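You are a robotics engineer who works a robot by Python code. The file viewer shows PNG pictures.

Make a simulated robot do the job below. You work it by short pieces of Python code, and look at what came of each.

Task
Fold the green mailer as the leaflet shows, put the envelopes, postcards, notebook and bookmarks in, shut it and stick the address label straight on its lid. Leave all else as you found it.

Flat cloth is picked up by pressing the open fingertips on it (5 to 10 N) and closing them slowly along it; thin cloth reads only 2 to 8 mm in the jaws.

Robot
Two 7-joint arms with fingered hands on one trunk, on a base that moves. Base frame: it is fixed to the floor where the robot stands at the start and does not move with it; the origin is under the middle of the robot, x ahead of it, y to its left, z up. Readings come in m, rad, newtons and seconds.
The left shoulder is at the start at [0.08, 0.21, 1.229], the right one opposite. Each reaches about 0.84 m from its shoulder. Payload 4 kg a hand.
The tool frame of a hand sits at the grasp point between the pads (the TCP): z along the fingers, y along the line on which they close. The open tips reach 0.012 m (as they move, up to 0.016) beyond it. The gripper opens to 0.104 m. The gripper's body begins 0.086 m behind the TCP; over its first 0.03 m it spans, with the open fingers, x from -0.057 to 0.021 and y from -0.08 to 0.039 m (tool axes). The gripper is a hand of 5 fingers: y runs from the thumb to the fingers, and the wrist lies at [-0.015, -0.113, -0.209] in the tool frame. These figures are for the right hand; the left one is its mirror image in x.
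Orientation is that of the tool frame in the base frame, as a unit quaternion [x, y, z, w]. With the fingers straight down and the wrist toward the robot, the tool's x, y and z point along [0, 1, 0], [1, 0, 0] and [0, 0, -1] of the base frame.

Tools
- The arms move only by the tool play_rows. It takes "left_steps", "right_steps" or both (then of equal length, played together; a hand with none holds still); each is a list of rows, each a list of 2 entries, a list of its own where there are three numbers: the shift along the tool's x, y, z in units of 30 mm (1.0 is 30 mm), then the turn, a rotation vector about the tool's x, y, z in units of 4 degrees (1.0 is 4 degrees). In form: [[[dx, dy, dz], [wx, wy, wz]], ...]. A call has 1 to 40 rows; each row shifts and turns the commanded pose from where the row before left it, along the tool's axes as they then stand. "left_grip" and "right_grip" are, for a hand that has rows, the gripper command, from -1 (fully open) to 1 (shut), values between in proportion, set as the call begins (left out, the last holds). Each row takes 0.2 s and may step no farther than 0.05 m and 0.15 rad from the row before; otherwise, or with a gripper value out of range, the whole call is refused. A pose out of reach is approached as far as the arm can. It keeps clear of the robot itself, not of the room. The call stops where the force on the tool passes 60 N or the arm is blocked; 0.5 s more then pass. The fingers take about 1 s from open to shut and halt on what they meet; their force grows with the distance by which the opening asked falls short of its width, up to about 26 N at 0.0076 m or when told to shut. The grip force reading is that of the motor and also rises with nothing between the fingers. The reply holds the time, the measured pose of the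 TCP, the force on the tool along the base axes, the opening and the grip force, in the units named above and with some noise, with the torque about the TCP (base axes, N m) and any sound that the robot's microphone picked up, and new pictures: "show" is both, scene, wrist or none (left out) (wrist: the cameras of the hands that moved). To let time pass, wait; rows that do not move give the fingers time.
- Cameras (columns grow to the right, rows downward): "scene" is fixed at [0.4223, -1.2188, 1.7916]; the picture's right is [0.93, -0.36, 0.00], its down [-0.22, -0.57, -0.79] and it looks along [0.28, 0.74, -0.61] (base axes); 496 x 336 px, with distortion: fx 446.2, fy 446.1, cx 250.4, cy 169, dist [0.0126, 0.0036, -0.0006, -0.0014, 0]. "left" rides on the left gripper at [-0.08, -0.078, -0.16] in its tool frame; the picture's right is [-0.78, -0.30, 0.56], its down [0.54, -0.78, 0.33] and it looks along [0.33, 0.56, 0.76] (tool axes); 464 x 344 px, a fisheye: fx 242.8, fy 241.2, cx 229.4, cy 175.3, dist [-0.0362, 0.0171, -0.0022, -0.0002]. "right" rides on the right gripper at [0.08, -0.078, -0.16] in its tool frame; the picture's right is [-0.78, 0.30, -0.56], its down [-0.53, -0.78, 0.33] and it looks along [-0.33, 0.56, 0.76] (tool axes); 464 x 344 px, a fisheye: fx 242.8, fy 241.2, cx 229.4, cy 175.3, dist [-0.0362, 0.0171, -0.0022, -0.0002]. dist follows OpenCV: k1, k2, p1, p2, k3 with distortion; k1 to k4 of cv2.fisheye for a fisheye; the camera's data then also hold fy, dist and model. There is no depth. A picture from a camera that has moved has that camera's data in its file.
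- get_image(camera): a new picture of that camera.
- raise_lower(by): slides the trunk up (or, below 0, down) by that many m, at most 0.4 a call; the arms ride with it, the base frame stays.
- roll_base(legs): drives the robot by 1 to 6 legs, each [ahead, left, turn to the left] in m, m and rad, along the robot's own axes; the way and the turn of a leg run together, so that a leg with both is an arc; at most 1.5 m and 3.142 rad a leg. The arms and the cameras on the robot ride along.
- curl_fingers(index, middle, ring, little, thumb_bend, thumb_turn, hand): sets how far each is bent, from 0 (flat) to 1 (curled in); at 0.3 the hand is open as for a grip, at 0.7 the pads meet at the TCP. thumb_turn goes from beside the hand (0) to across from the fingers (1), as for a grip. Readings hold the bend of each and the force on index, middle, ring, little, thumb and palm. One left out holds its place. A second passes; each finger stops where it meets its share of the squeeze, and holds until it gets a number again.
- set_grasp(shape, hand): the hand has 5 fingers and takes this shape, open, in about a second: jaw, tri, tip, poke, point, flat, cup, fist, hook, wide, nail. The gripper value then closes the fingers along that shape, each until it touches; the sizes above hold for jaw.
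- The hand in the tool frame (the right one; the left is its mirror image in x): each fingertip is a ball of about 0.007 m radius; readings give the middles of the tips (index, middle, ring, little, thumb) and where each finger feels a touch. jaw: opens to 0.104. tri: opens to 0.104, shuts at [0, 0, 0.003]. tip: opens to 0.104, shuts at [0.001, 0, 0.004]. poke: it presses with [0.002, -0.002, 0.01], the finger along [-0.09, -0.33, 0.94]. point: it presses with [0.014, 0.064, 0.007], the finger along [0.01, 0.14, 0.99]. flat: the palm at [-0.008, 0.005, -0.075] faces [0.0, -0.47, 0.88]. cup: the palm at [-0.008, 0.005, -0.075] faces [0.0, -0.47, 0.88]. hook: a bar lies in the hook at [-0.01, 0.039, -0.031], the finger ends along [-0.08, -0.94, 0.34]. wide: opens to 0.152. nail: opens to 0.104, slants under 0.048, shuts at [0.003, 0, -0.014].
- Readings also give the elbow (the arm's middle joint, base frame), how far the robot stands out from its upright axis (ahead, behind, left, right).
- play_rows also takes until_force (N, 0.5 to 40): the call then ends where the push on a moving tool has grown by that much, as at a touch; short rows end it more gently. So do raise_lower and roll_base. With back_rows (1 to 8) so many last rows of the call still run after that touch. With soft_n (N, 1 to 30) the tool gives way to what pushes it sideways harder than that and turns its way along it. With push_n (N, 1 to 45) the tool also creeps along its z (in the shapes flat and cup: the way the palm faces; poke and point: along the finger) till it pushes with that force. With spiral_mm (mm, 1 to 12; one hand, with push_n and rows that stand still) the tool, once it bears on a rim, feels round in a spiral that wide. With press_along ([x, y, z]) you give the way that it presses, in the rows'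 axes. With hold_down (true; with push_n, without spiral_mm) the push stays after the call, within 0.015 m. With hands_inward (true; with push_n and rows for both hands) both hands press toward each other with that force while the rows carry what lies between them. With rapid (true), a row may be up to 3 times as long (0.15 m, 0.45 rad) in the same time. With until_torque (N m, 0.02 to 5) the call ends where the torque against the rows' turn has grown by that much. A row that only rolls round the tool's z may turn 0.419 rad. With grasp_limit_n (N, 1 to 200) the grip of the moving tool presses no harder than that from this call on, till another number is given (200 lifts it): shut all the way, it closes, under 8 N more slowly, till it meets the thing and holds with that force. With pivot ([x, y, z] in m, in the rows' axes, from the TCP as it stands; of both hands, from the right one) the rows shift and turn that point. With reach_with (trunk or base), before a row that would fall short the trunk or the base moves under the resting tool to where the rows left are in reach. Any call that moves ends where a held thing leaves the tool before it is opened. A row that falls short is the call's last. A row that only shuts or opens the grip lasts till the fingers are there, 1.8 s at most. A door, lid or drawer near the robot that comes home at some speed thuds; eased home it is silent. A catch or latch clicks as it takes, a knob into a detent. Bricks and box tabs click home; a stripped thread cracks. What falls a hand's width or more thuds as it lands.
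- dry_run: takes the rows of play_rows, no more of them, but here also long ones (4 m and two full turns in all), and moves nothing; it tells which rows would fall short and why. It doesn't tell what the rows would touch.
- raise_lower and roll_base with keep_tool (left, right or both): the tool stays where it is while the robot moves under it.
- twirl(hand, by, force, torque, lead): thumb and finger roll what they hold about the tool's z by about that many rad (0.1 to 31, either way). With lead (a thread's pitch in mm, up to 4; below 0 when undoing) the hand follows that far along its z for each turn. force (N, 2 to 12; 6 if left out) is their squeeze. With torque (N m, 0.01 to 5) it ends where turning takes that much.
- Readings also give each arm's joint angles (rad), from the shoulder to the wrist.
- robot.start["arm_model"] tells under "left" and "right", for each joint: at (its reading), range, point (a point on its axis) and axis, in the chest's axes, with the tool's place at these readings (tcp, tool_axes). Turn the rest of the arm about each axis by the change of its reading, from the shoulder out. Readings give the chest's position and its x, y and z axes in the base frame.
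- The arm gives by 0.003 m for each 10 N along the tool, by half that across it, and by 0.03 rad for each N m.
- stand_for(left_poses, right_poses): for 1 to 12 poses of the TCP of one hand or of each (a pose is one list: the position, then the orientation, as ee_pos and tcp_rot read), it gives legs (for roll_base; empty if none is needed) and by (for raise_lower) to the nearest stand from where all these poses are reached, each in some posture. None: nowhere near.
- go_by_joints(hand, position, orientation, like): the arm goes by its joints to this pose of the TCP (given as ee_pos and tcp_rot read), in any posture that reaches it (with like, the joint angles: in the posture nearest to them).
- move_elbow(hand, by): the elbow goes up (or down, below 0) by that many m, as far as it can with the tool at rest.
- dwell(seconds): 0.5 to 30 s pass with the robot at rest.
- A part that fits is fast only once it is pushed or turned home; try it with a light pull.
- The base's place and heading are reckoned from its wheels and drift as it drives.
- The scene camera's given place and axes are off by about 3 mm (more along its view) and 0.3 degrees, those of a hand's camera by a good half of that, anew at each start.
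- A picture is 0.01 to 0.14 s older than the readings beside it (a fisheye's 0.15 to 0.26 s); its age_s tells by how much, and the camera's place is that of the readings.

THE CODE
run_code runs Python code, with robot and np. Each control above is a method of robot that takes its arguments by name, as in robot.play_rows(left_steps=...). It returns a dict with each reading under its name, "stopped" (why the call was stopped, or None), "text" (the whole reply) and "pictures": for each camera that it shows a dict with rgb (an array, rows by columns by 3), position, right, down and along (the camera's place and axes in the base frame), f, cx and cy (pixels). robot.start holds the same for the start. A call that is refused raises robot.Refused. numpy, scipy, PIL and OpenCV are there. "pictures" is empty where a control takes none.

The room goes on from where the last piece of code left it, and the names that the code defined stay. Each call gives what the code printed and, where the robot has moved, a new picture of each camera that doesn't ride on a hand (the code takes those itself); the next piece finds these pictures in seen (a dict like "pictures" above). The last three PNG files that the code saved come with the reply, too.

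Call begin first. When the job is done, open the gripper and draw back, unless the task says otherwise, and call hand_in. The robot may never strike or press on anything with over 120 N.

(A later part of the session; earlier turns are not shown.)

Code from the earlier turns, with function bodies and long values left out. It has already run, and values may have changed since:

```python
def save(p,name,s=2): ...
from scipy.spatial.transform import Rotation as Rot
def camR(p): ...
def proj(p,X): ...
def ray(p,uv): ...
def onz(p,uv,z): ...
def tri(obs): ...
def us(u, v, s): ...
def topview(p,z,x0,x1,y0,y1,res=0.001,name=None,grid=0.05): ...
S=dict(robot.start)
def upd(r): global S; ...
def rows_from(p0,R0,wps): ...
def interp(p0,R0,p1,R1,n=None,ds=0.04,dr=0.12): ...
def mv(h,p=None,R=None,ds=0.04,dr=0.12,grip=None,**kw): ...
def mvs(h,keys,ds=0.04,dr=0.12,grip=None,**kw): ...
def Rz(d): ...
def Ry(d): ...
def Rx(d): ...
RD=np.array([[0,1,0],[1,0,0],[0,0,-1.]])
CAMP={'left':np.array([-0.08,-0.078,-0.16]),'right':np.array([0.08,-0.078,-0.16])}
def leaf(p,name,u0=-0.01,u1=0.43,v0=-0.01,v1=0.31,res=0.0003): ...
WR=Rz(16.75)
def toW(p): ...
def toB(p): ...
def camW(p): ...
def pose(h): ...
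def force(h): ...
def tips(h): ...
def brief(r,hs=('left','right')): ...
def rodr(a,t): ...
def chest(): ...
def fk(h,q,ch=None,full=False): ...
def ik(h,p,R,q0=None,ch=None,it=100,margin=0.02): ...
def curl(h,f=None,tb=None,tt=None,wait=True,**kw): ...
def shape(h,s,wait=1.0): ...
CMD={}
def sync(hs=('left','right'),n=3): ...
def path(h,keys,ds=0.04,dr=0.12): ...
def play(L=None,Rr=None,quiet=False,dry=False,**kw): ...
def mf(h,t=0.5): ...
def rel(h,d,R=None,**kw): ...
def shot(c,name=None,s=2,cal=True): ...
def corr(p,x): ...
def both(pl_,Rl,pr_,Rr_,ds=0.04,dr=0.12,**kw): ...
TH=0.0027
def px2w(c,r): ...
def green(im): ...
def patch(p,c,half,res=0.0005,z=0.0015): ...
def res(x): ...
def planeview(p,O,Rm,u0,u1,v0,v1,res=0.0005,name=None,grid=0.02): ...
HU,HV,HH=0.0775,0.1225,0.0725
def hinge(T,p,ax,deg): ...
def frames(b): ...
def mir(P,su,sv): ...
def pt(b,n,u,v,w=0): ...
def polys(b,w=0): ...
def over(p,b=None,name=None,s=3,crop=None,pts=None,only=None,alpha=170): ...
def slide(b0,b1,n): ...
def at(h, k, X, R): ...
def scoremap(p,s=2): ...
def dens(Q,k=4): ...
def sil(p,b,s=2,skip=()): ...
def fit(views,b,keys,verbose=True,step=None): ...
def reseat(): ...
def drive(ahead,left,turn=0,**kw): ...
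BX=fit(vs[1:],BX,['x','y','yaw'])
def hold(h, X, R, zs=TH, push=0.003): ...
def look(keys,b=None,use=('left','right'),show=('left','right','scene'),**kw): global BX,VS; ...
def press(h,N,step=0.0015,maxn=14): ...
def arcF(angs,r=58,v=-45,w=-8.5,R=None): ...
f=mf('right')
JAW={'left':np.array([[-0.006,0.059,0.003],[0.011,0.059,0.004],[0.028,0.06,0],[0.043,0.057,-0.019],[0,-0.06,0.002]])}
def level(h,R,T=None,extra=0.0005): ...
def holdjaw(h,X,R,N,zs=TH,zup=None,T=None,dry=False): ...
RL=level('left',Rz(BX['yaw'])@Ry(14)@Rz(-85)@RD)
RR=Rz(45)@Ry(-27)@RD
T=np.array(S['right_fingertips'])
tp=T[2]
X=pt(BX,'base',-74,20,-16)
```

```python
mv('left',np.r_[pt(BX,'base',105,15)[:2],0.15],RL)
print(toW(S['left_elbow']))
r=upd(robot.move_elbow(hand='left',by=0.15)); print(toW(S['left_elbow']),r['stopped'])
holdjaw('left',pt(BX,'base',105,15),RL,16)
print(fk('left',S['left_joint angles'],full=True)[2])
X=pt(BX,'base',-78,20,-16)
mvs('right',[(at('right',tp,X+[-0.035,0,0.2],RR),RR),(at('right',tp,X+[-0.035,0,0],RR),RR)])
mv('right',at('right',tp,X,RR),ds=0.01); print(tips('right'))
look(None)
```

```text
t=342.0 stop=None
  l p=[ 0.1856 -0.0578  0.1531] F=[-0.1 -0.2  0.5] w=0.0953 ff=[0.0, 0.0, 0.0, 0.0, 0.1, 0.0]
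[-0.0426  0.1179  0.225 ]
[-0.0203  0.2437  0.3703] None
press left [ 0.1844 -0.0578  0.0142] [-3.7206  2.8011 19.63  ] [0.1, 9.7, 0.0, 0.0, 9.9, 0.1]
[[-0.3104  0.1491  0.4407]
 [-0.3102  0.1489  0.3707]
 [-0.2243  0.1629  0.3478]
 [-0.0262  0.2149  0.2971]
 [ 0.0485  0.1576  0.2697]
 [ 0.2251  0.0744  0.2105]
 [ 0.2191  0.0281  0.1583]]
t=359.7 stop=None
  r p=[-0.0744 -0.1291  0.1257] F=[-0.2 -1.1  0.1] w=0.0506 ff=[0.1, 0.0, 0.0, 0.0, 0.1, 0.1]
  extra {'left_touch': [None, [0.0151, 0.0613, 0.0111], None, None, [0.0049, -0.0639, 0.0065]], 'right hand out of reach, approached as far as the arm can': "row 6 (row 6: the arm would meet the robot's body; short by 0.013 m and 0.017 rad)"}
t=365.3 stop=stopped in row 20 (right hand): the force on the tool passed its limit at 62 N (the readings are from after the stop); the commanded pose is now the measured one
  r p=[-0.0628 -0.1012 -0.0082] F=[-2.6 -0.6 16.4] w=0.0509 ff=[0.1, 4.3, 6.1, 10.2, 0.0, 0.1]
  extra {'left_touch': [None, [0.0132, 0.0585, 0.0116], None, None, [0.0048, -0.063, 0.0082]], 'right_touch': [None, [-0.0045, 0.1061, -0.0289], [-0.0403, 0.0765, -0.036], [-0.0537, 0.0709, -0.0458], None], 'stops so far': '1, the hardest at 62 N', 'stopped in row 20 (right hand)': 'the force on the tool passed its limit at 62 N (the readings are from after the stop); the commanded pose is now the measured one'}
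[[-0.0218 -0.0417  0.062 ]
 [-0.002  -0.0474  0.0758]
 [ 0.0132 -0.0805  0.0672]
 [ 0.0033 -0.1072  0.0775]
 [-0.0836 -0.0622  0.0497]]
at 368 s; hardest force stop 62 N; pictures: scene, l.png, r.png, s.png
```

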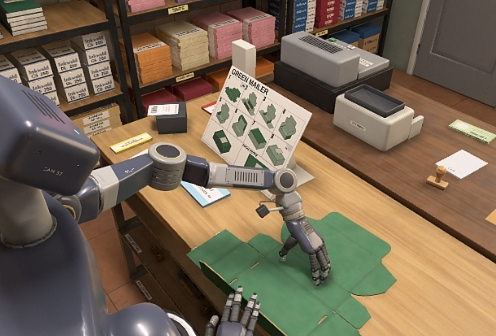

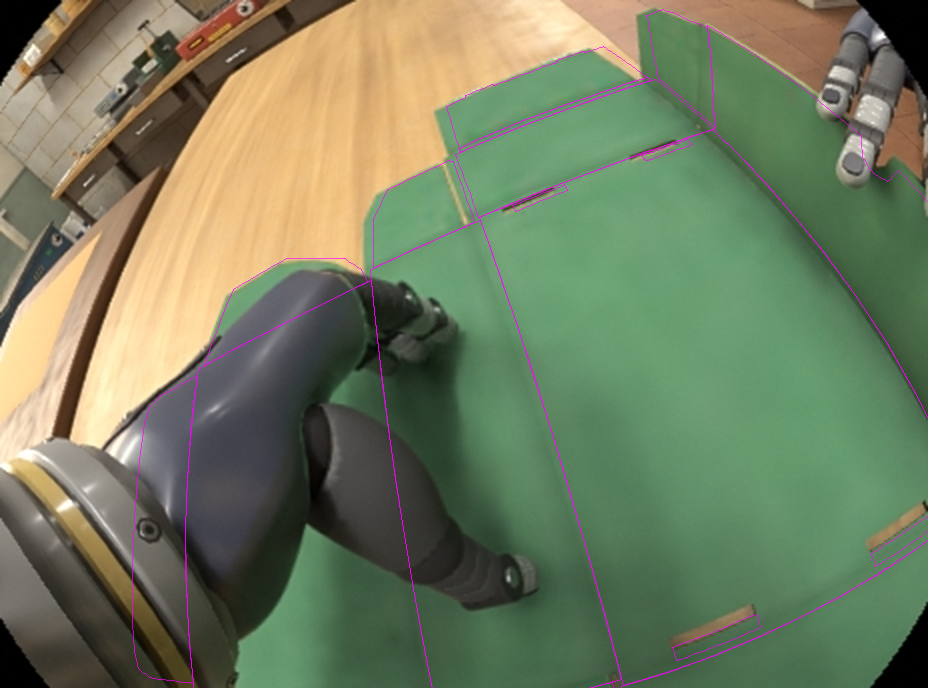

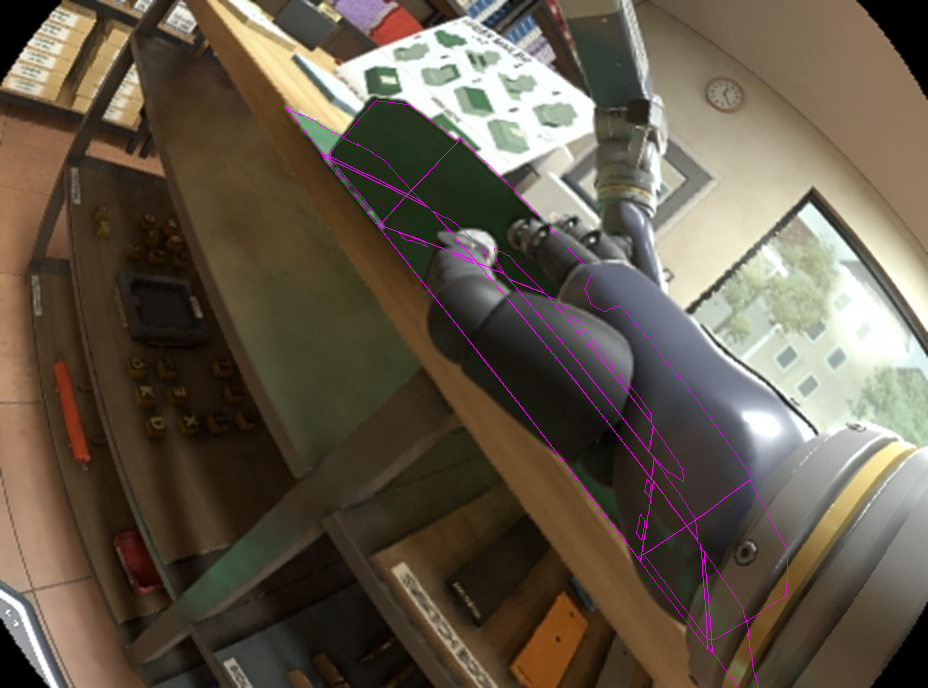

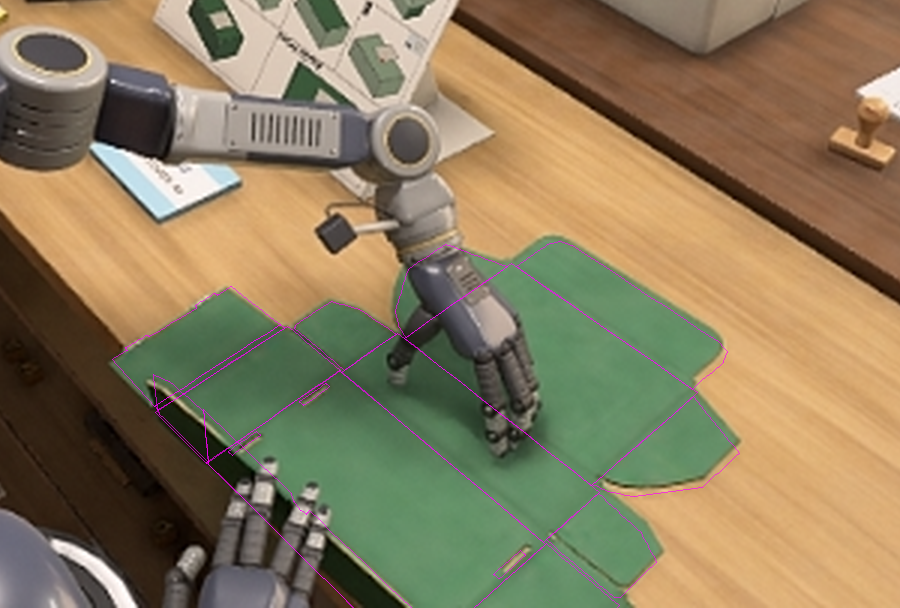

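```python
class Abort(Exception): pass
_play=play
def play(L=None,Rr=None,ok=False,**kw):
    r=_play(L,Rr,**kw)
    if kw.get('dry'): return r
    short=any('out of reach' in k or 'fall short' in k for k in r)
    if short or (r['stopped'] and not ok and not ('until_force' in kw and 'as much as was asked' in r['stopped'])): raise Abort(str(r['stopped'])+' short=%s'%short)
    return r
rel('right',[0,-0.005,0.04],ds=0.01)
upd(robot.dwell(seconds=1)); print(S['right_bend'])
look(['x','y','yaw','F'],use=('left','right','scene'))
```

```text
t=372.1 stop=None
  r p=[-0.0624 -0.1047  0.0214] F=[-0.3  0.1 -0.3] w=0.0505 ff=[0.0, 0.0, 0.0, 0.0, 0.0, 0.1]
  extra {'left_touch': [None, [0.0159, 0.062, 0.011], None, None, [0.0058, -0.0635, 0.0074]], 'stops so far': '1, the hardest at 62 N'}
[0.0, 0.0, 0.06, 0.0, 0.98, 0.06]
{'x': 0.0844, 'y': -0.0813, 'yaw': 4.5, 'F': 82.4}
at 375 s; pictures: scene, l.png, r.png, s.png
```

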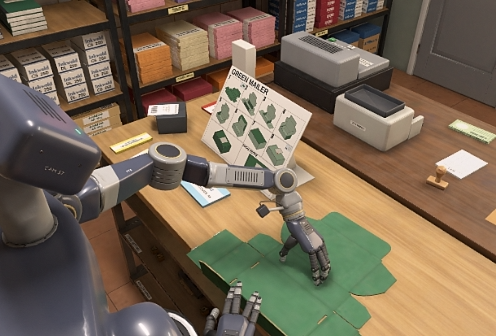

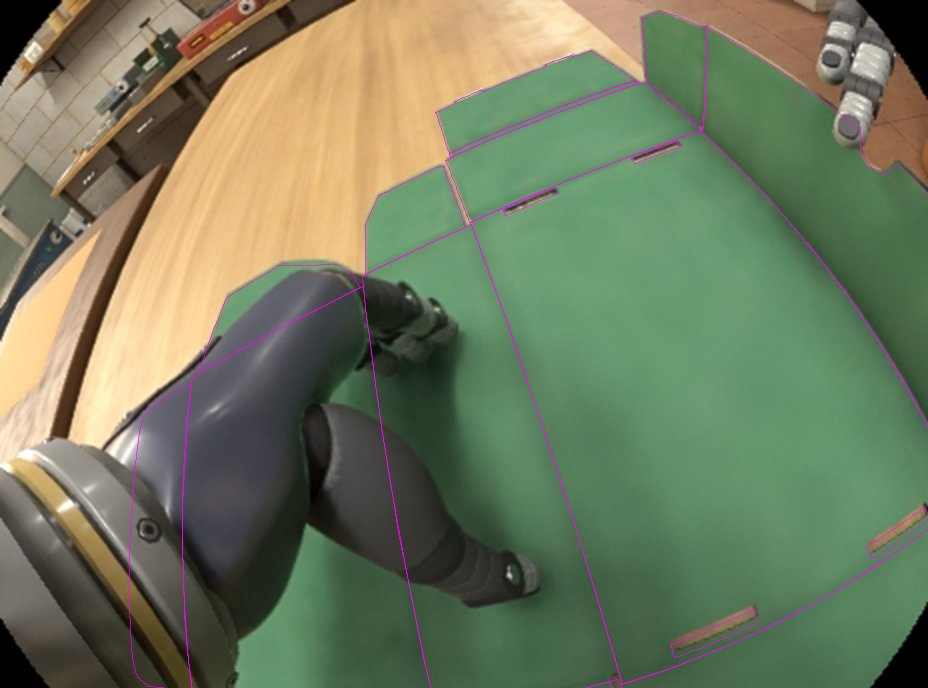

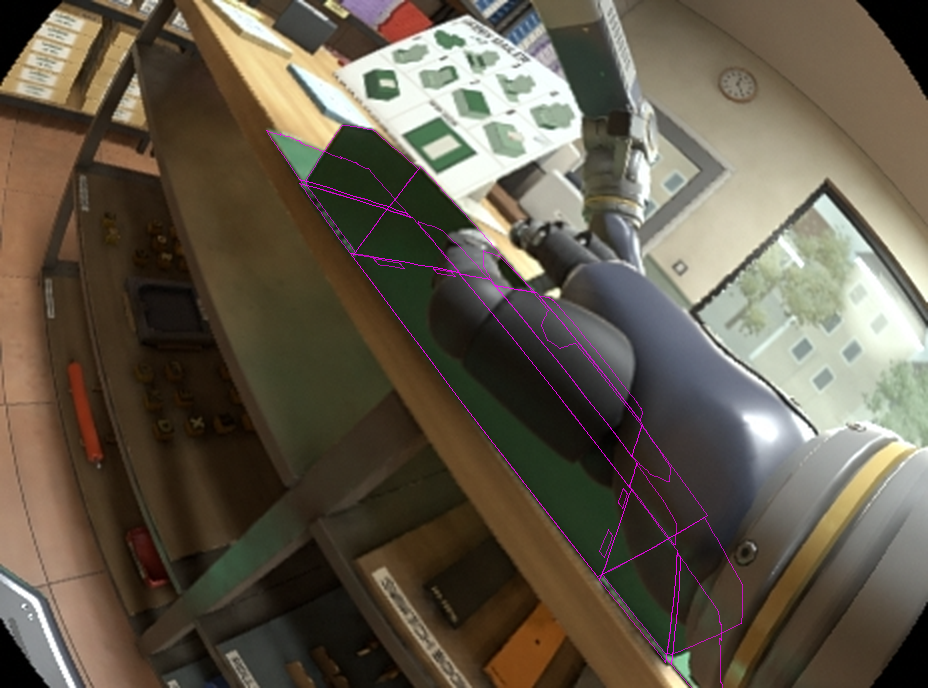

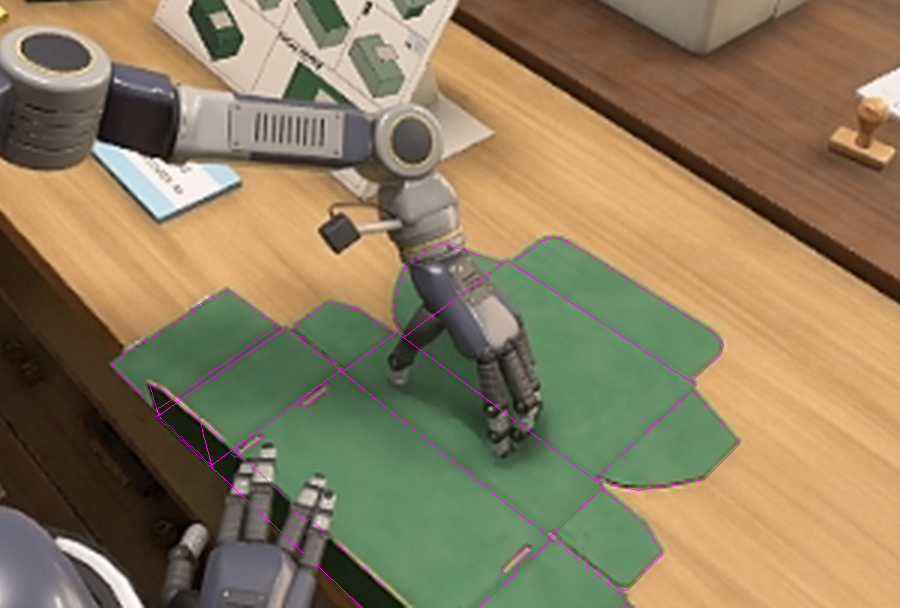

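```python
RR=Rz(50)@Ry(-27)@RD
tp=np.array([-0.032,0.097,-0.024])
X=pt(BX,'base',-79,35,-16); print(X)
keys=[(at('right',tp,[X[0]-0.04,X[1]-0.04,0.095],RR),RR),(at('right',tp,X+[-0.04,-0.04,0.0],RR),RR),(at('right',tp,X,RR),RR)]
def arcB(angs,u=-70,v=35,w=-9.5):
    out=[]
    for a in angs:
        T=hinge(frames(BX)['base'],[HU,0,0],[0,1,0],a)
        out.append((at('right',tp,T[0]@np.array([u,v,w])/1000+T[1],RR),RR))
    return out
mvs('right',keys+arcB([4,15,30,45]),dry=True)
```

```text
[ 0.0029 -0.0526 -0.0146]
every row is in reach
right fingertips at the last pose, as now bent (base frame): [[0.646, -0.573, 0.944], [0.663, -0.569, 0.949], [0.695, -0.596, 0.936], [0.698, -0.62, 0.949], [0.598, -0.618, 0.943]]
at 378 s; pictures: scene
```

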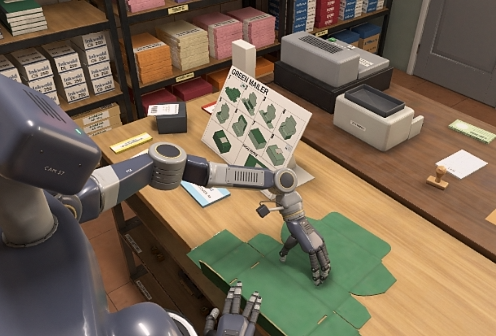

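```python
mvs('right',keys[:1],quiet=True)
curl('right',[0,0,0,0.45]); print(S['right_bend'],S['right_fingertips'])
mvs('right',keys[1:2],quiet=True)
mv('right',*keys[2],ds=0.01); print(tips('right'))
play(Rr=path('right',[(at('right',tp,X+[0,0,0.014],RR),RR)]+arcB([5,8]),ds=0.004)); print(mf('right'))
look(None,show=('left','right'))
```

```text
[0.0, 0.0, 0.0, 0.46, 1.0, 0.14] [[0.0121, 0.0971, -0.0241], [-0.0116, 0.1055, -0.0199], [-0.0321, 0.0984, -0.0237], [-0.0475, 0.0402, -0.0124], [0.0386, 0.0409, -0.0468]]
t=388.8 stop=None
  r p=[-0.0758 -0.0901 -0.0902] F=[-0.1 -0.3  0.6] w=0.0505 ff=[0.0, 0.0, 0.1, 0.0, 0.0, 0.0]
  extra {'left_touch': [None, [0.0156, 0.0617, 0.011], None, None, [0.0053, -0.0617, 0.0081]], 'stops so far': '1, the hardest at 62 N'}
[[-0.0342 -0.023  -0.0276]
 [-0.0099 -0.0308 -0.0284]
 [ 0.0007 -0.0501 -0.0284]
 [-0.0187 -0.0966 -0.0632]
 [-0.0932 -0.0527 -0.0298]]
t=391.4 stop=None
  r p=[-0.0707 -0.0899 -0.0655] F=[-11.3  -0.5  -3.8] w=0.0505 ff=[0.1, 0.0, 11.8, 0.0, 0.0, 0.1]
  extra {'left_touch': [None, [0.0146, 0.0622, 0.0115], None, None, [0.0059, -0.0606, 0.0082]], 'right_touch': [None, None, [-0.035, 0.1041, -0.0221], None, None], 'stops so far': '1, the hardest at 62 N'}
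[-10.6991  -0.2261  -1.08  ]
at 394 s; pictures: scene, l.png, r.png
```

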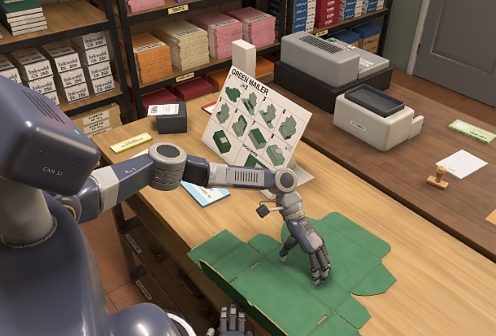

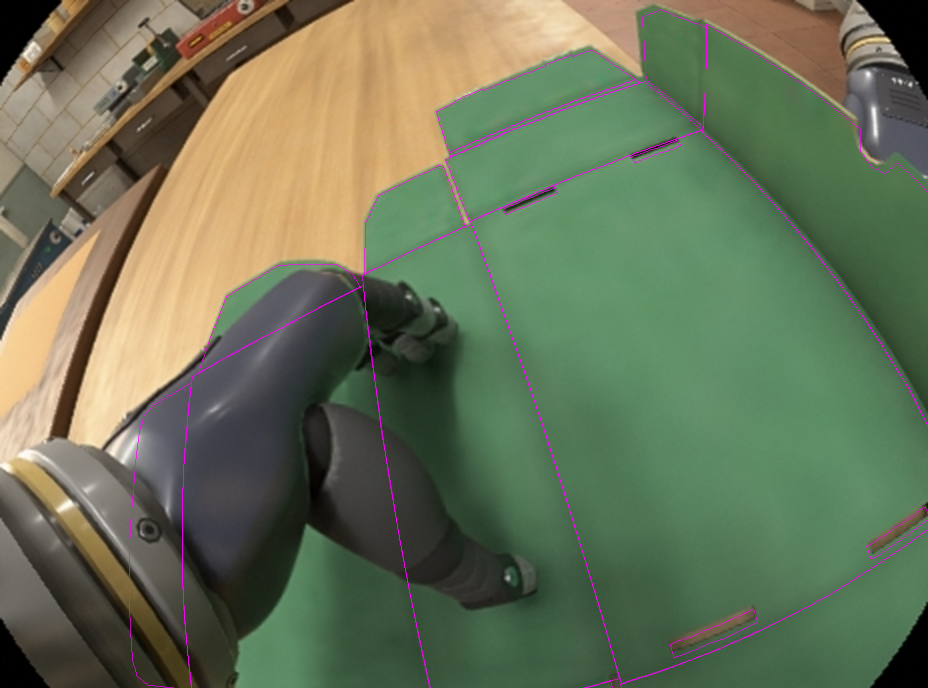

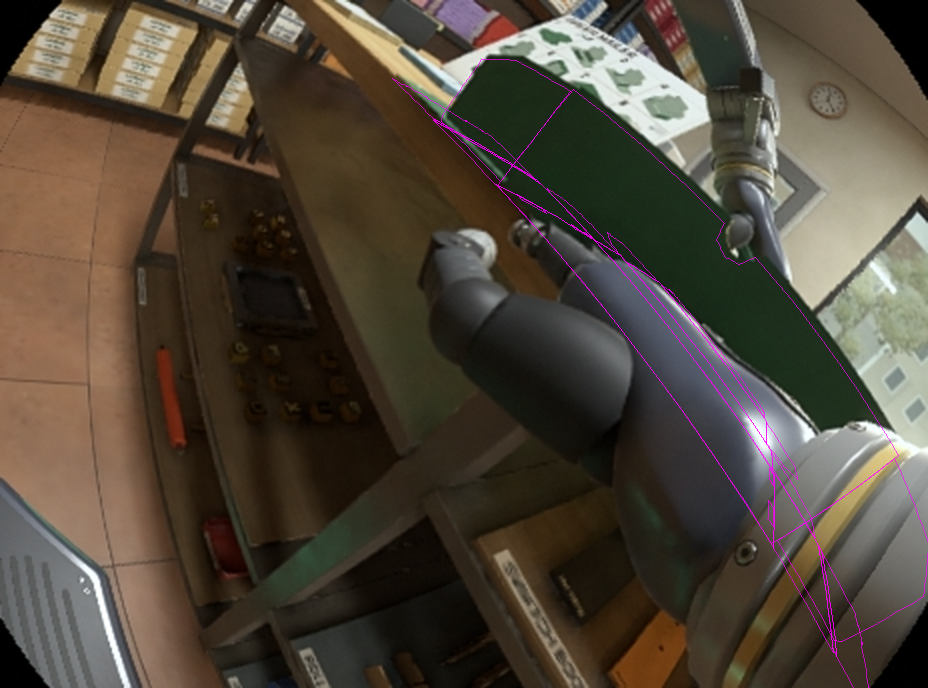

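```python
rel('right',[-0.008,0,-0.003],ds=0.004,quiet=True); rel('right',[0,0,-0.012],ds=0.004,quiet=True)
print(mf('right'),S['right_finger forces'],CMD['right'][0],pose('right')[0])
sync(('right',)); print(CMD['right'][0],Rot.from_matrix(RR.T@CMD['right'][1]).as_rotvec())
def chk(h):
    f=mf(h); p,R=pose(h)
    if max(S[h+'_finger forces'])<0.4 and np.linalg.norm(f)<1.5 and (np.linalg.norm(p-CMD[h][0])>0.0025 or Rot.from_matrix(R.T@CMD[h][1]).magnitude()>0.012):
        o=CMD[h][0]; sync((h,)); print('resync',h,CMD[h][0]-o)
mv('right',at('right',tp,X,RR),RR,ds=0.004); chk('right'); print(tips('right')[2])
mv('right',at('right',tp,[X[0],X[1],0.009],RR),RR,ds=0.003); print(mf('right'),tips('right')[2])
look(None,show=('left','right'))
```

```text
[-0.2114  0.3038  7.16  ] [0.0, 0.0, 10.1, 0.0, 0.0, 0.0] [-0.0691 -0.0892 -0.068 ] [-0.0703 -0.0876 -0.0735]
[-0.0729 -0.0894 -0.0767] [0.0335 0.0195 0.001 ]
t=403.4 stop=None
  r p=[-0.0695 -0.0888 -0.0763] F=[-0.4  3.1  5.8] w=0.0508 ff=[0.1, 0.1, 7.8, 0.1, 0.0, 0.0]
  extra {'left_touch': [None, [0.0143, 0.0615, 0.0112], None, None, [0.0055, -0.0622, 0.0082]], 'right_touch': [None, None, [-0.0383, 0.1082, -0.0285], None, None], 'stops so far': '1, the hardest at 62 N'}
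[ 0.0044 -0.0507 -0.0038]
t=406.6 stop=None
  r p=[-0.071  -0.0905 -0.0599] F=[ 0.9 -0.6 -1.1] w=0.0505 ff=[0.0, 0.0, 1.2, 0.0, 0.0, 0.2]
  extra {'left_touch': [None, [0.0149, 0.0624, 0.0123], None, None, [0.0049, -0.0607, 0.0085]], 'right_touch': [None, None, [-0.0361, 0.1017, -0.0338], None, None], 'stops so far': '1, the hardest at 62 N'}
[-0.6118  0.2572 -1.22  ] [ 0.0047 -0.0526  0.0149]
at 409 s; pictures: scene, l.png, r.png
```

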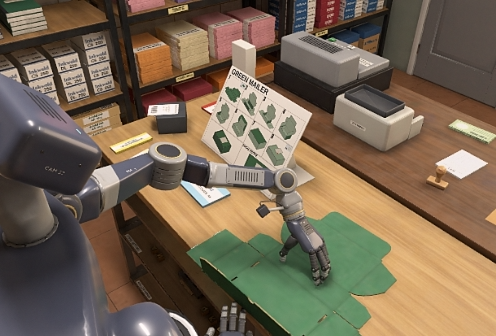

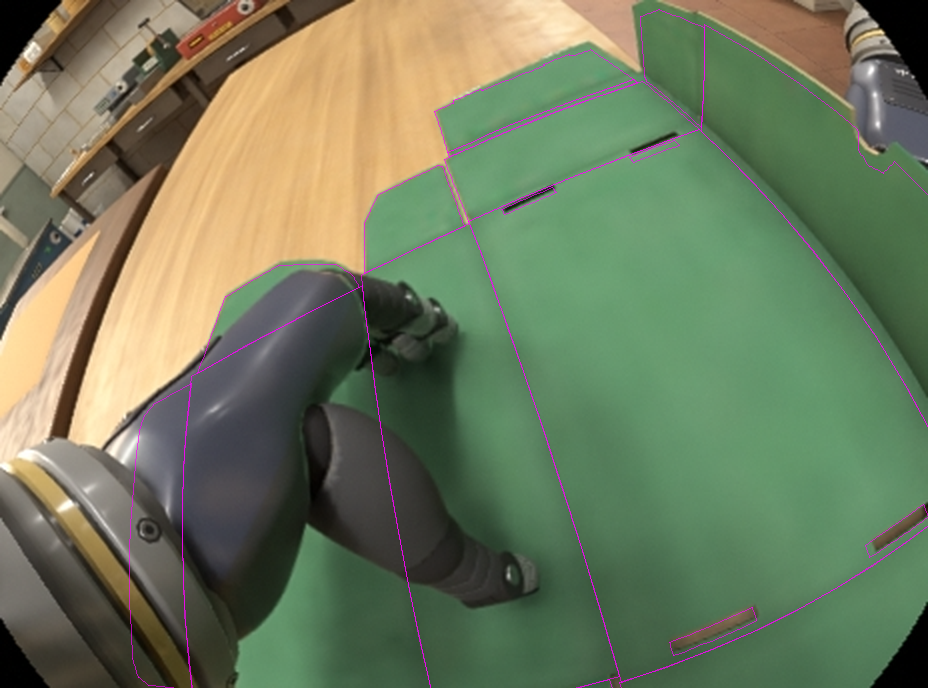

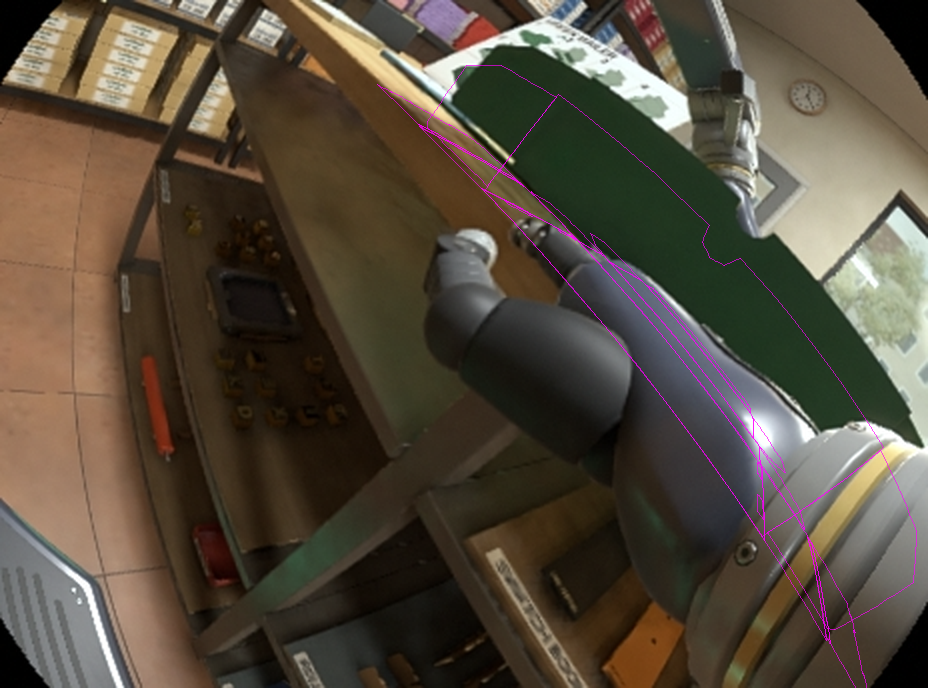

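```python
sync(('right',)); print(CMD['right'][0],tips('right')[2])
mv('right',at('right',tp,[0.016,X[1],0.016],RR),RR,ds=0.004); print(mf('right'))
for a0,a1 in [(10,25),(25,37),(37,49)]:
    play(Rr=arcB(np.arange(a0+3,a1+1,3),u=-64),quiet=True); f=mf('right'); print(a1,f,WR.T@S['left_mean force'],S['right_finger forces'],tips('right')[2])
look(None,show=('left','right','scene'))
```

```text
[-0.071  -0.0913 -0.0587] [ 0.0038 -0.0538  0.0061]
t=415.3 stop=None
  r p=[-0.0559 -0.0898 -0.0506] F=[-1.2  0.6 -1.1] w=0.0505 ff=[0.0, 0.0, 1.6, 0.1, 0.0, 0.0]
  extra {'left_touch': [None, [0.0158, 0.0608, 0.0114], None, None, [0.0055, -0.0622, 0.0077]], 'right_touch': [None, None, [-0.0341, 0.0873, -0.0405], None, None], 'stops so far': '1, the hardest at 62 N'}
[ 0.1113  0.1963 -1.53  ]
25 [-0.4971 -1.0618 -2.29  ] [-0.8854  0.632   9.78  ] [0.1, 0.0, 2.5, 0.0, 0.0, 0.0] [ 0.024  -0.0439  0.056 ]
37 [-0.5022 -0.3501 -2.3   ] [ 0.9107 -1.2766  8.33  ] [0.1, 0.0, 2.2, 0.0, 0.0, 0.1] [ 0.0372 -0.0437  0.0857]
49 [-1.7099 -0.1642 -0.68  ] [ 2.2986 -0.1697  6.58  ] [0.0, 0.0, 1.9, 0.0, 0.1, 0.1] [ 0.056  -0.0445  0.0983]
at 426 s; pictures: scene, l.png, r.png, s.png
```

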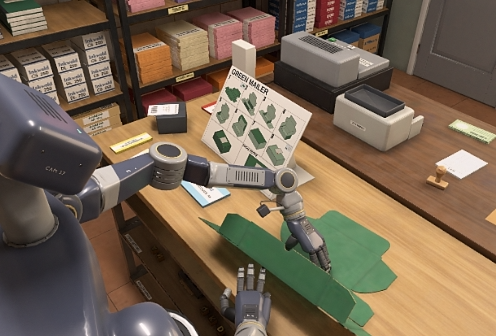

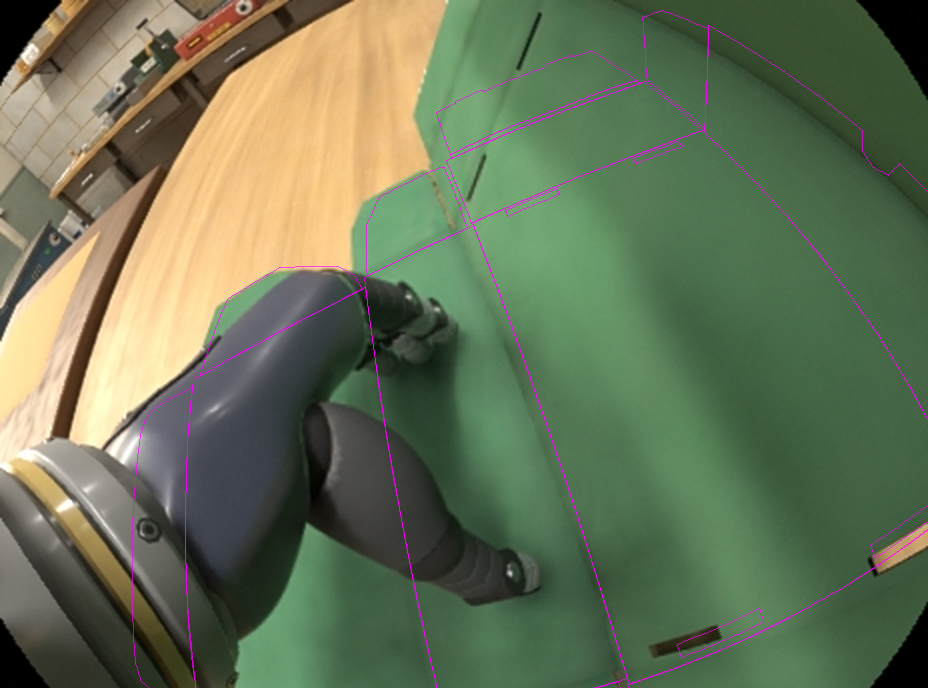

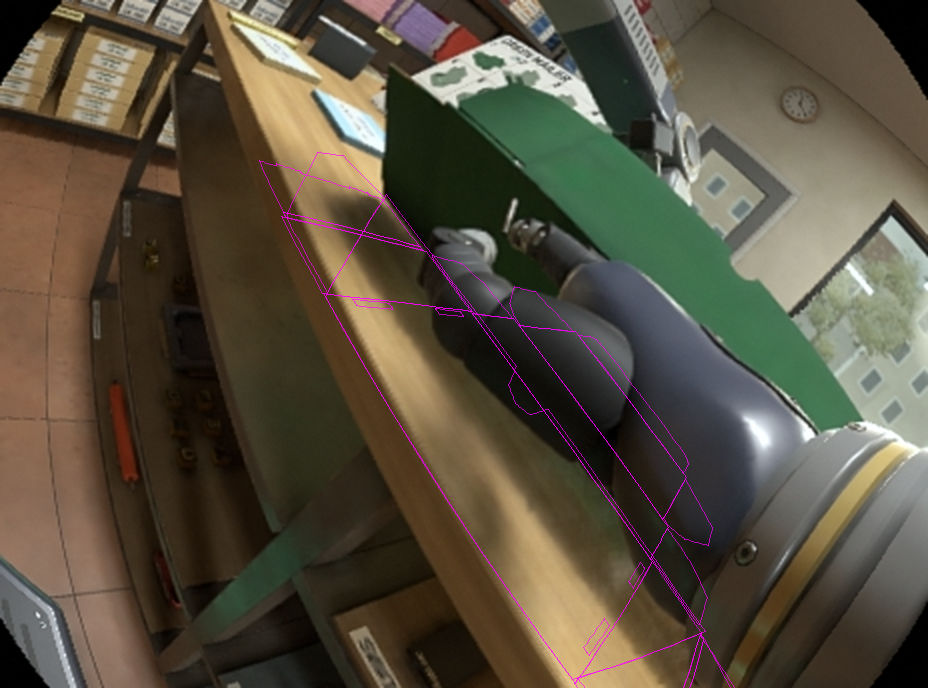

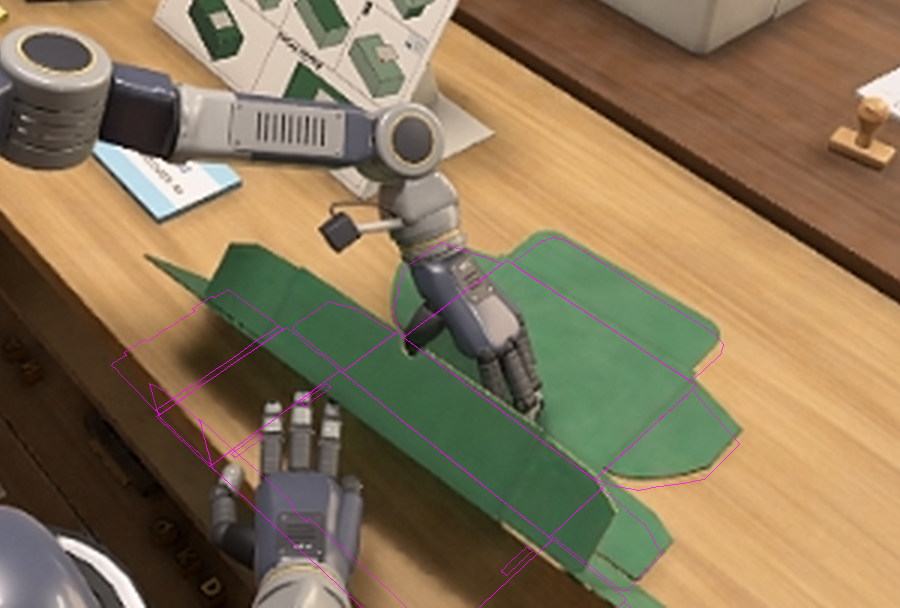

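```python
play(Rr=arcB(np.arange(46,12,-3),u=-64),quiet=True); print(mf('right'),S['right_finger forces'])
rel('right',[-0.05,-0.04,0.0],ds=0.01,quiet=True)
rel('left',[0,0,0.02],ds=0.004,quiet=True); rel('left',[0,0.02,0.12],quiet=True); chk('left')
# add the base's tilt about the back crease to the model
_frames=frames
def frames(b):
    T=_frames(b); a=b.get('tilt',0)
    if a:
        Tb=T['base']; Tn=hinge(Tb,[HU,0,0],[0,1,0],a)
        M=Tn[0]@Tb[0].T; t=Tn[1]-M@Tb[1]
        T={k:(M@v[0],M@v[1]+t) for k,v in T.items()}
    return T
look(['x','y','yaw','tilt','B'],dict(BX,tilt=15,B=15),use=('left','scene'))
```

```text
[-2.7188 -1.6776 12.74  ] [0.0, 0.1, 0.0, 17.2, 0.0, 0.1]
resync left [ 0.0008 -0.0011  0.0069]
{'x': 0.0886, 'y': -0.0868, 'yaw': 6.6, 'tilt': 27.2, 'B': 27.5}
at 439 s; pictures: scene, l.png, r.png, s.png
```

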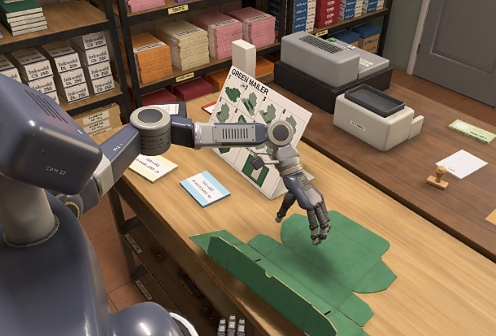

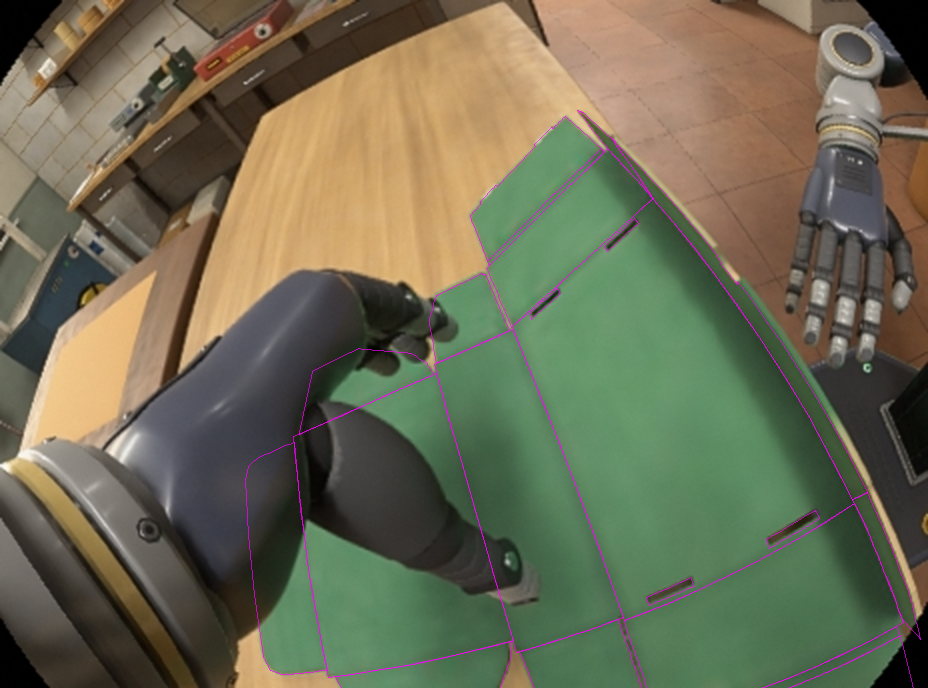

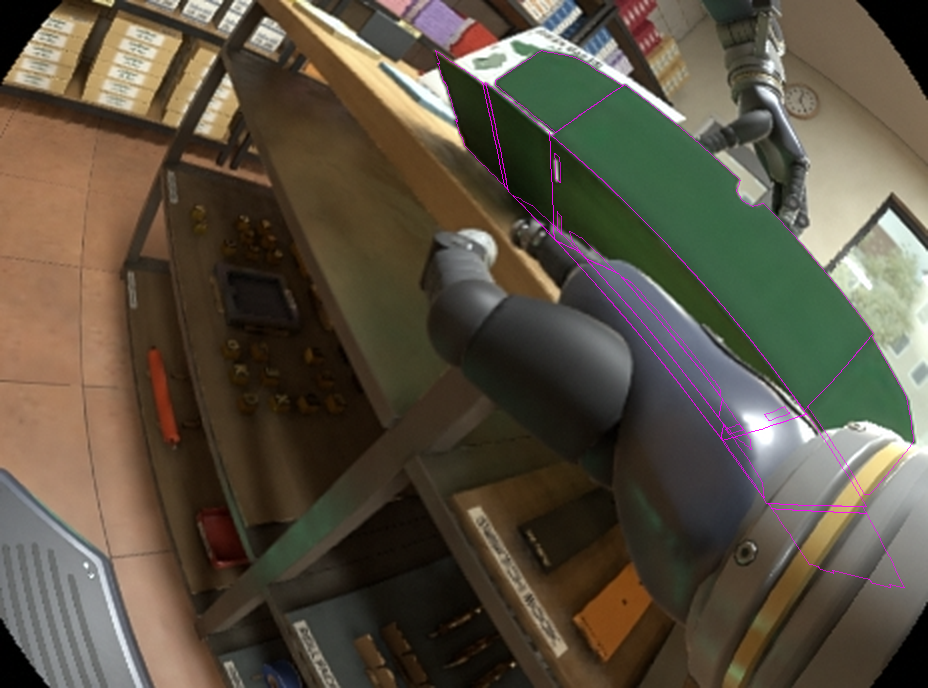

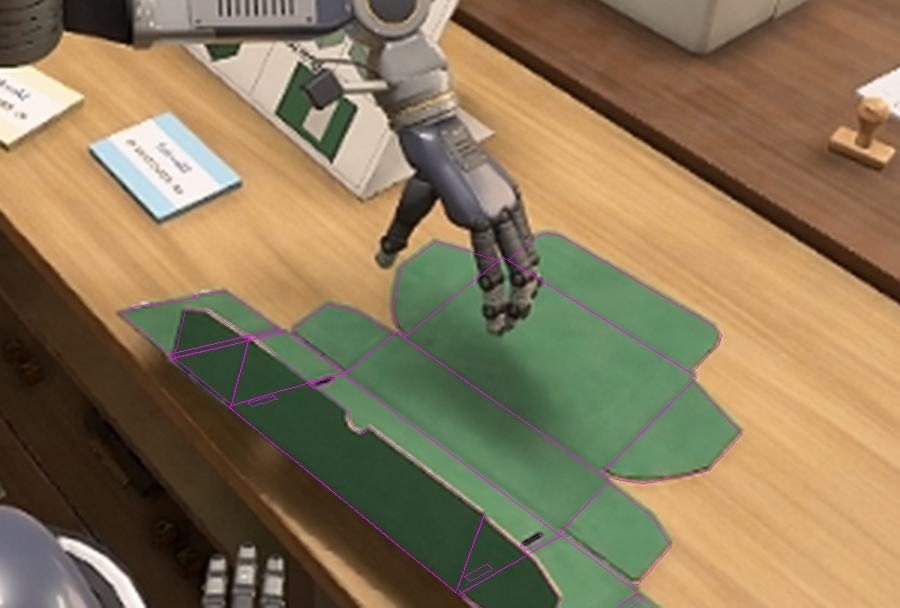

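```python
rel('right',[0,-0.08,0.08],quiet=True)
curl('right',0.0,wait=False)
RL=level('left',Rz(BX['yaw']-85)@RD)
X=pt(dict(BX,tilt=0),'base',15,10)
mv('left',np.r_[X[:2],0.15],RL,quiet=True)
mv('left',np.r_[X[:2],0.06],RL,ds=0.02,quiet=True)
mv('left',np.r_[X[:2],0.022],RL,ds=0.005)
holdjaw('left',X,RL,16,zup=0.022)
look(['x','y','yaw','B'],dict(BX,tilt=0,B=22),use=('left','scene','right'))
```

```text
t=446.4 stop=None
  l p=[ 0.1028 -0.0727  0.0229] F=[ 0.8  0.3 -0.9] w=0.1001 ff=[0.0, 0.0, 0.0, 0.0, 0.0, 0.1]
  extra {'stops so far': '1, the hardest at 62 N'}
press left [ 0.103 -0.073  0.012] [-1.1896  3.2299 17.96  ] [0.0, 10.7, 0.0, 0.0, 7.0, 0.0]
{'x': 0.0878, 'y': -0.088, 'yaw': 7.0, 'B': 24.6}
at 457 s; pictures: scene, l.png, r.png, s.png
```

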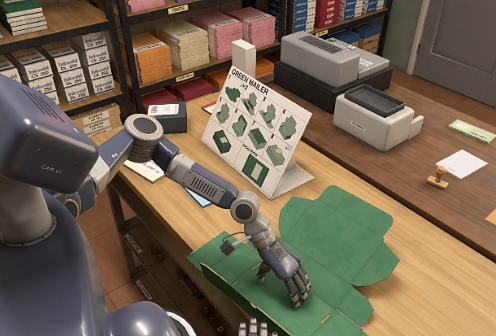

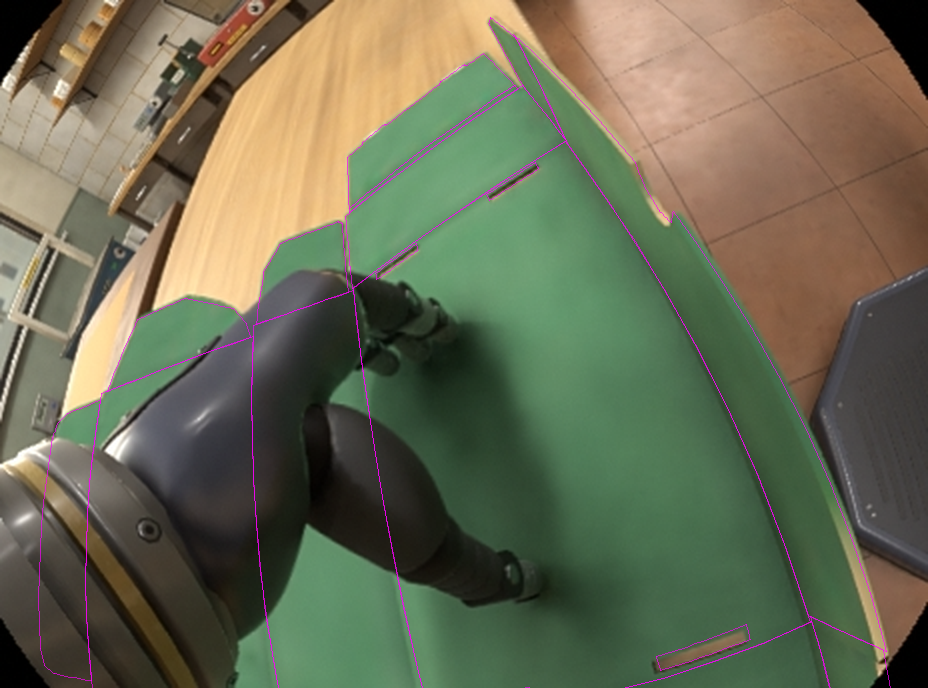

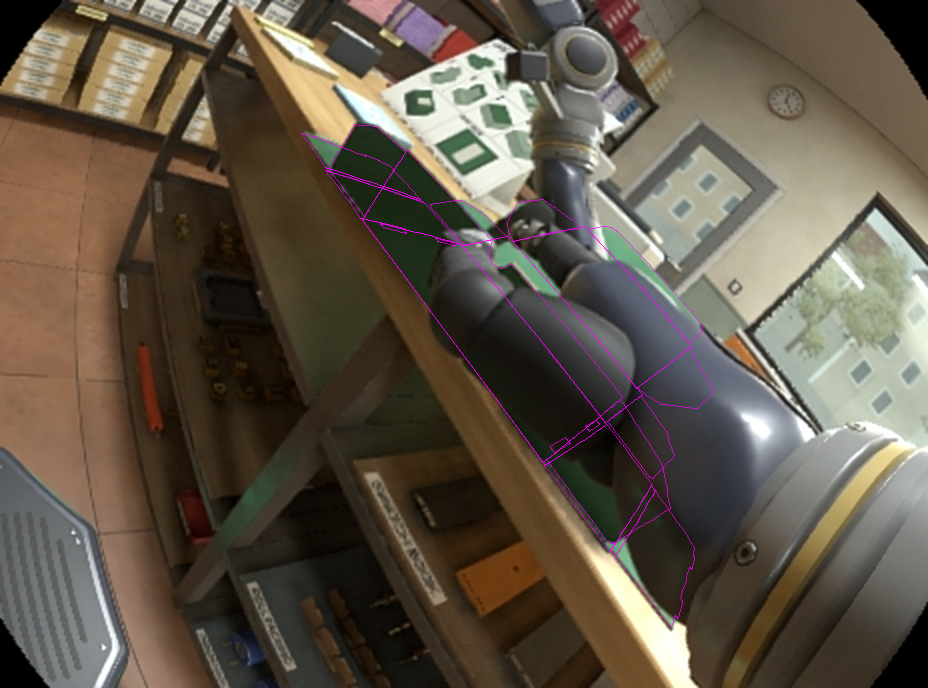

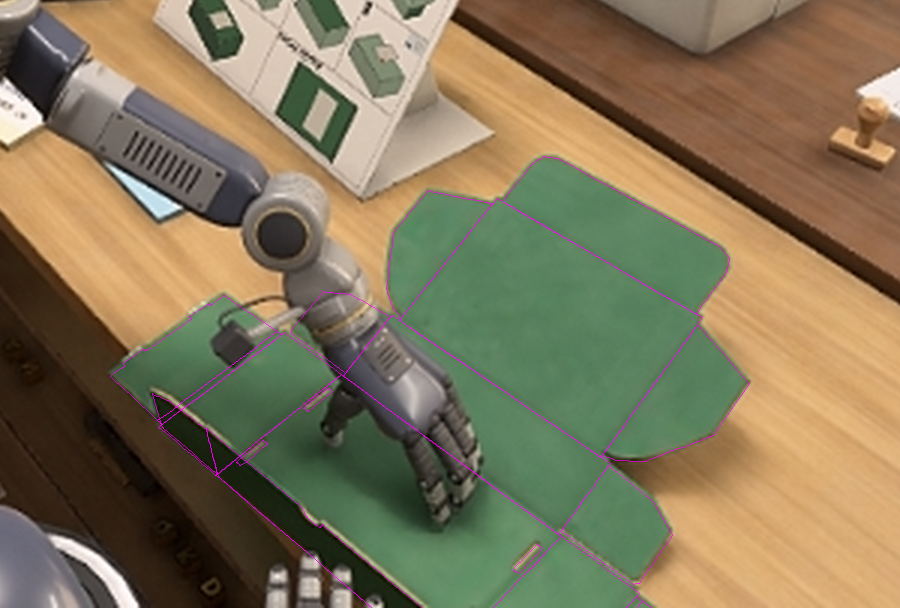

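```python
tpi=np.array([0.0115,0.096,-0.024])
RR=Rz(BX['yaw']+85)@Ry(-24)@RD
def arcL(angs,r=165,v=-92,w=-9,R=None,t=None):
    R=RR if R is None else R; t=tpi if t is None else t
    return [(at('right',t,pt(dict(BX,B=a,lid=0),'B',77.5+r,v,w),R),R) for a in angs]
ps=arcL([14],v=-200)+arcL([14,50,90])
cp,cR=chest()
for dx,dy,dz in [(0,0,0),(0,0,-0.15),(0.05,0,-0.15),(0.05,-0.1,-0.15),(0.07,-0.1,-0.2)]:
    ch=(cp+[dx,dy,dz],cR); q=None; o=[]
    for p,R in ps:
        q,e=ik('right',p,R,q,ch); o.append((round(e,4),round(q[3],2)))
    ql,el=ik('left',*CMD['left'],None,ch)
    print(dx,dy,dz,o,round(el,4),ql)
print(S['stands out'],ps[0][0])
```

```text
0 0 0 [(np.float64(0.1467), np.float64(0.05)), (np.float64(0.1157), np.float64(0.05)), (np.float64(0.0599), np.float64(0.05)), (np.float64(0.0001), np.float64(0.5))] 0.0 [ 0.3992  1.4253 -1.9966  1.3324  1.9874 -0.5456 -0.7123]
0 0 -0.15 [(np.float64(0.1195), np.float64(0.05)), (np.float64(0.0863), np.float64(0.05)), (np.float64(0.0441), np.float64(0.05)), (np.float64(0.0), np.float64(0.62))] 0.0 [ 0.4617  1.7448 -1.8162  1.4777  2.1239 -0.7512 -0.5723]
0.05 0 -0.15 [(np.float64(0.0832), np.float64(0.05)), (np.float64(0.0485), np.float64(0.05)), (np.float64(0.0058), np.float64(0.05)), (np.float64(0.0001), np.float64(0.98))] 0.0 [ 0.5155  1.8248 -1.8565  1.6893  2.0731 -0.6353 -0.4248]
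0.05 -0.1 -0.15 [(np.float64(0.0597), np.float64(0.05)), (np.float64(0.037), np.float64(0.05)), (np.float64(0.0001), np.float64(0.27)), (np.float64(0.0002), np.float64(1.11))] 0.0 [ 0.8394  1.7677 -1.7893  1.7542  2.1618 -0.7665 -0.7138]
0.07 -0.1 -0.2 [(np.float64(0.0399), np.float64(0.05)), (np.float64(0.0165), np.float64(0.05)), (np.float64(0.0), np.float64(0.52)), (np.float64(0.0), np.float64(1.19))] 0.0 [ 0.9029  1.8827 -1.6749  1.8276  2.2467 -0.829  -0.66  ]
[0.556, 0.27, 0.424, 0.364] [ 0.3644 -0.3347 -0.0284]
at 457 s; pictures: none, as the robot has not moved
```

```python
cp,cR=chest()
for ch in [(np.array([-0.335,-0.30,0.27]),Rz(30)),(np.array([-0.335,-0.28,0.25]),Rz(35))]:
    q=None; o=[]
    for p,R in ps:
        q,e=ik('right',p,R,q,ch); o.append((round(float(e),4),round(float(q[3]),2)))
    ql,el=ik('left',*CMD['left'],None,ch); print(o,q,el,ql)
rel('left',[0,0,0.02],ds=0.004,quiet=True); rel('left',[-0.02,0.02,0.2],quiet=True); chk('left')
mv('right',[-0.04,-0.25,0.12],Rz(50)@Ry(-24)@RD); mv('right',[0.0,-0.30,0.2]); chk('right')
look(['x','y','yaw','tilt','B'],use=('left','scene','right'),show=('scene',))
```

```text
[(0.0, 0.44), (0.0, 0.62), (0.0001, 1.09), (0.0, 1.62)] [ 0.4159  0.711   0.1188  1.6163  1.1325 -1.9706 -0.9091] 2.9846653721950574e-06 [ 0.2927  1.5018 -1.702   1.1211  2.2006 -1.1437 -1.2446]
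[(0.0, 0.55), (0.0, 0.76), (0.0, 1.17), (0.0, 1.67)] [ 0.7144  0.7357 -0.0421  1.6654  1.3042 -1.9867 -0.8241] 5.599474427909002e-06 [ 0.1274  1.5306 -1.6705  1.0468  2.2107 -1.1772 -1.2179]
t=464.5 stop=None
  r p=[-0.0383 -0.2489  0.1207] F=[-0.8 -0.4 -0.2] w=0.0507 ff=[0.1, 0.0, 0.0, 0.1, 0.0, 0.1]
  extra {'stops so far': '1, the hardest at 62 N'}
t=466.3 stop=None
  r p=[ 0.0029 -0.2998  0.1994] F=[-0.4 -0.4 -0.9] w=0.0507 ff=[0.0, 0.0, 0.0, 0.0, 0.1, 0.1]
  extra {'stops so far': '1, the hardest at 62 N'}
resync right [ 0.0033  0.0007 -0.0007]
{'x': 0.0883, 'y': -0.086, 'yaw': 6.8, 'tilt': 0.7, 'B': 24.9}
at 471 s; pictures: scene, s.png
```

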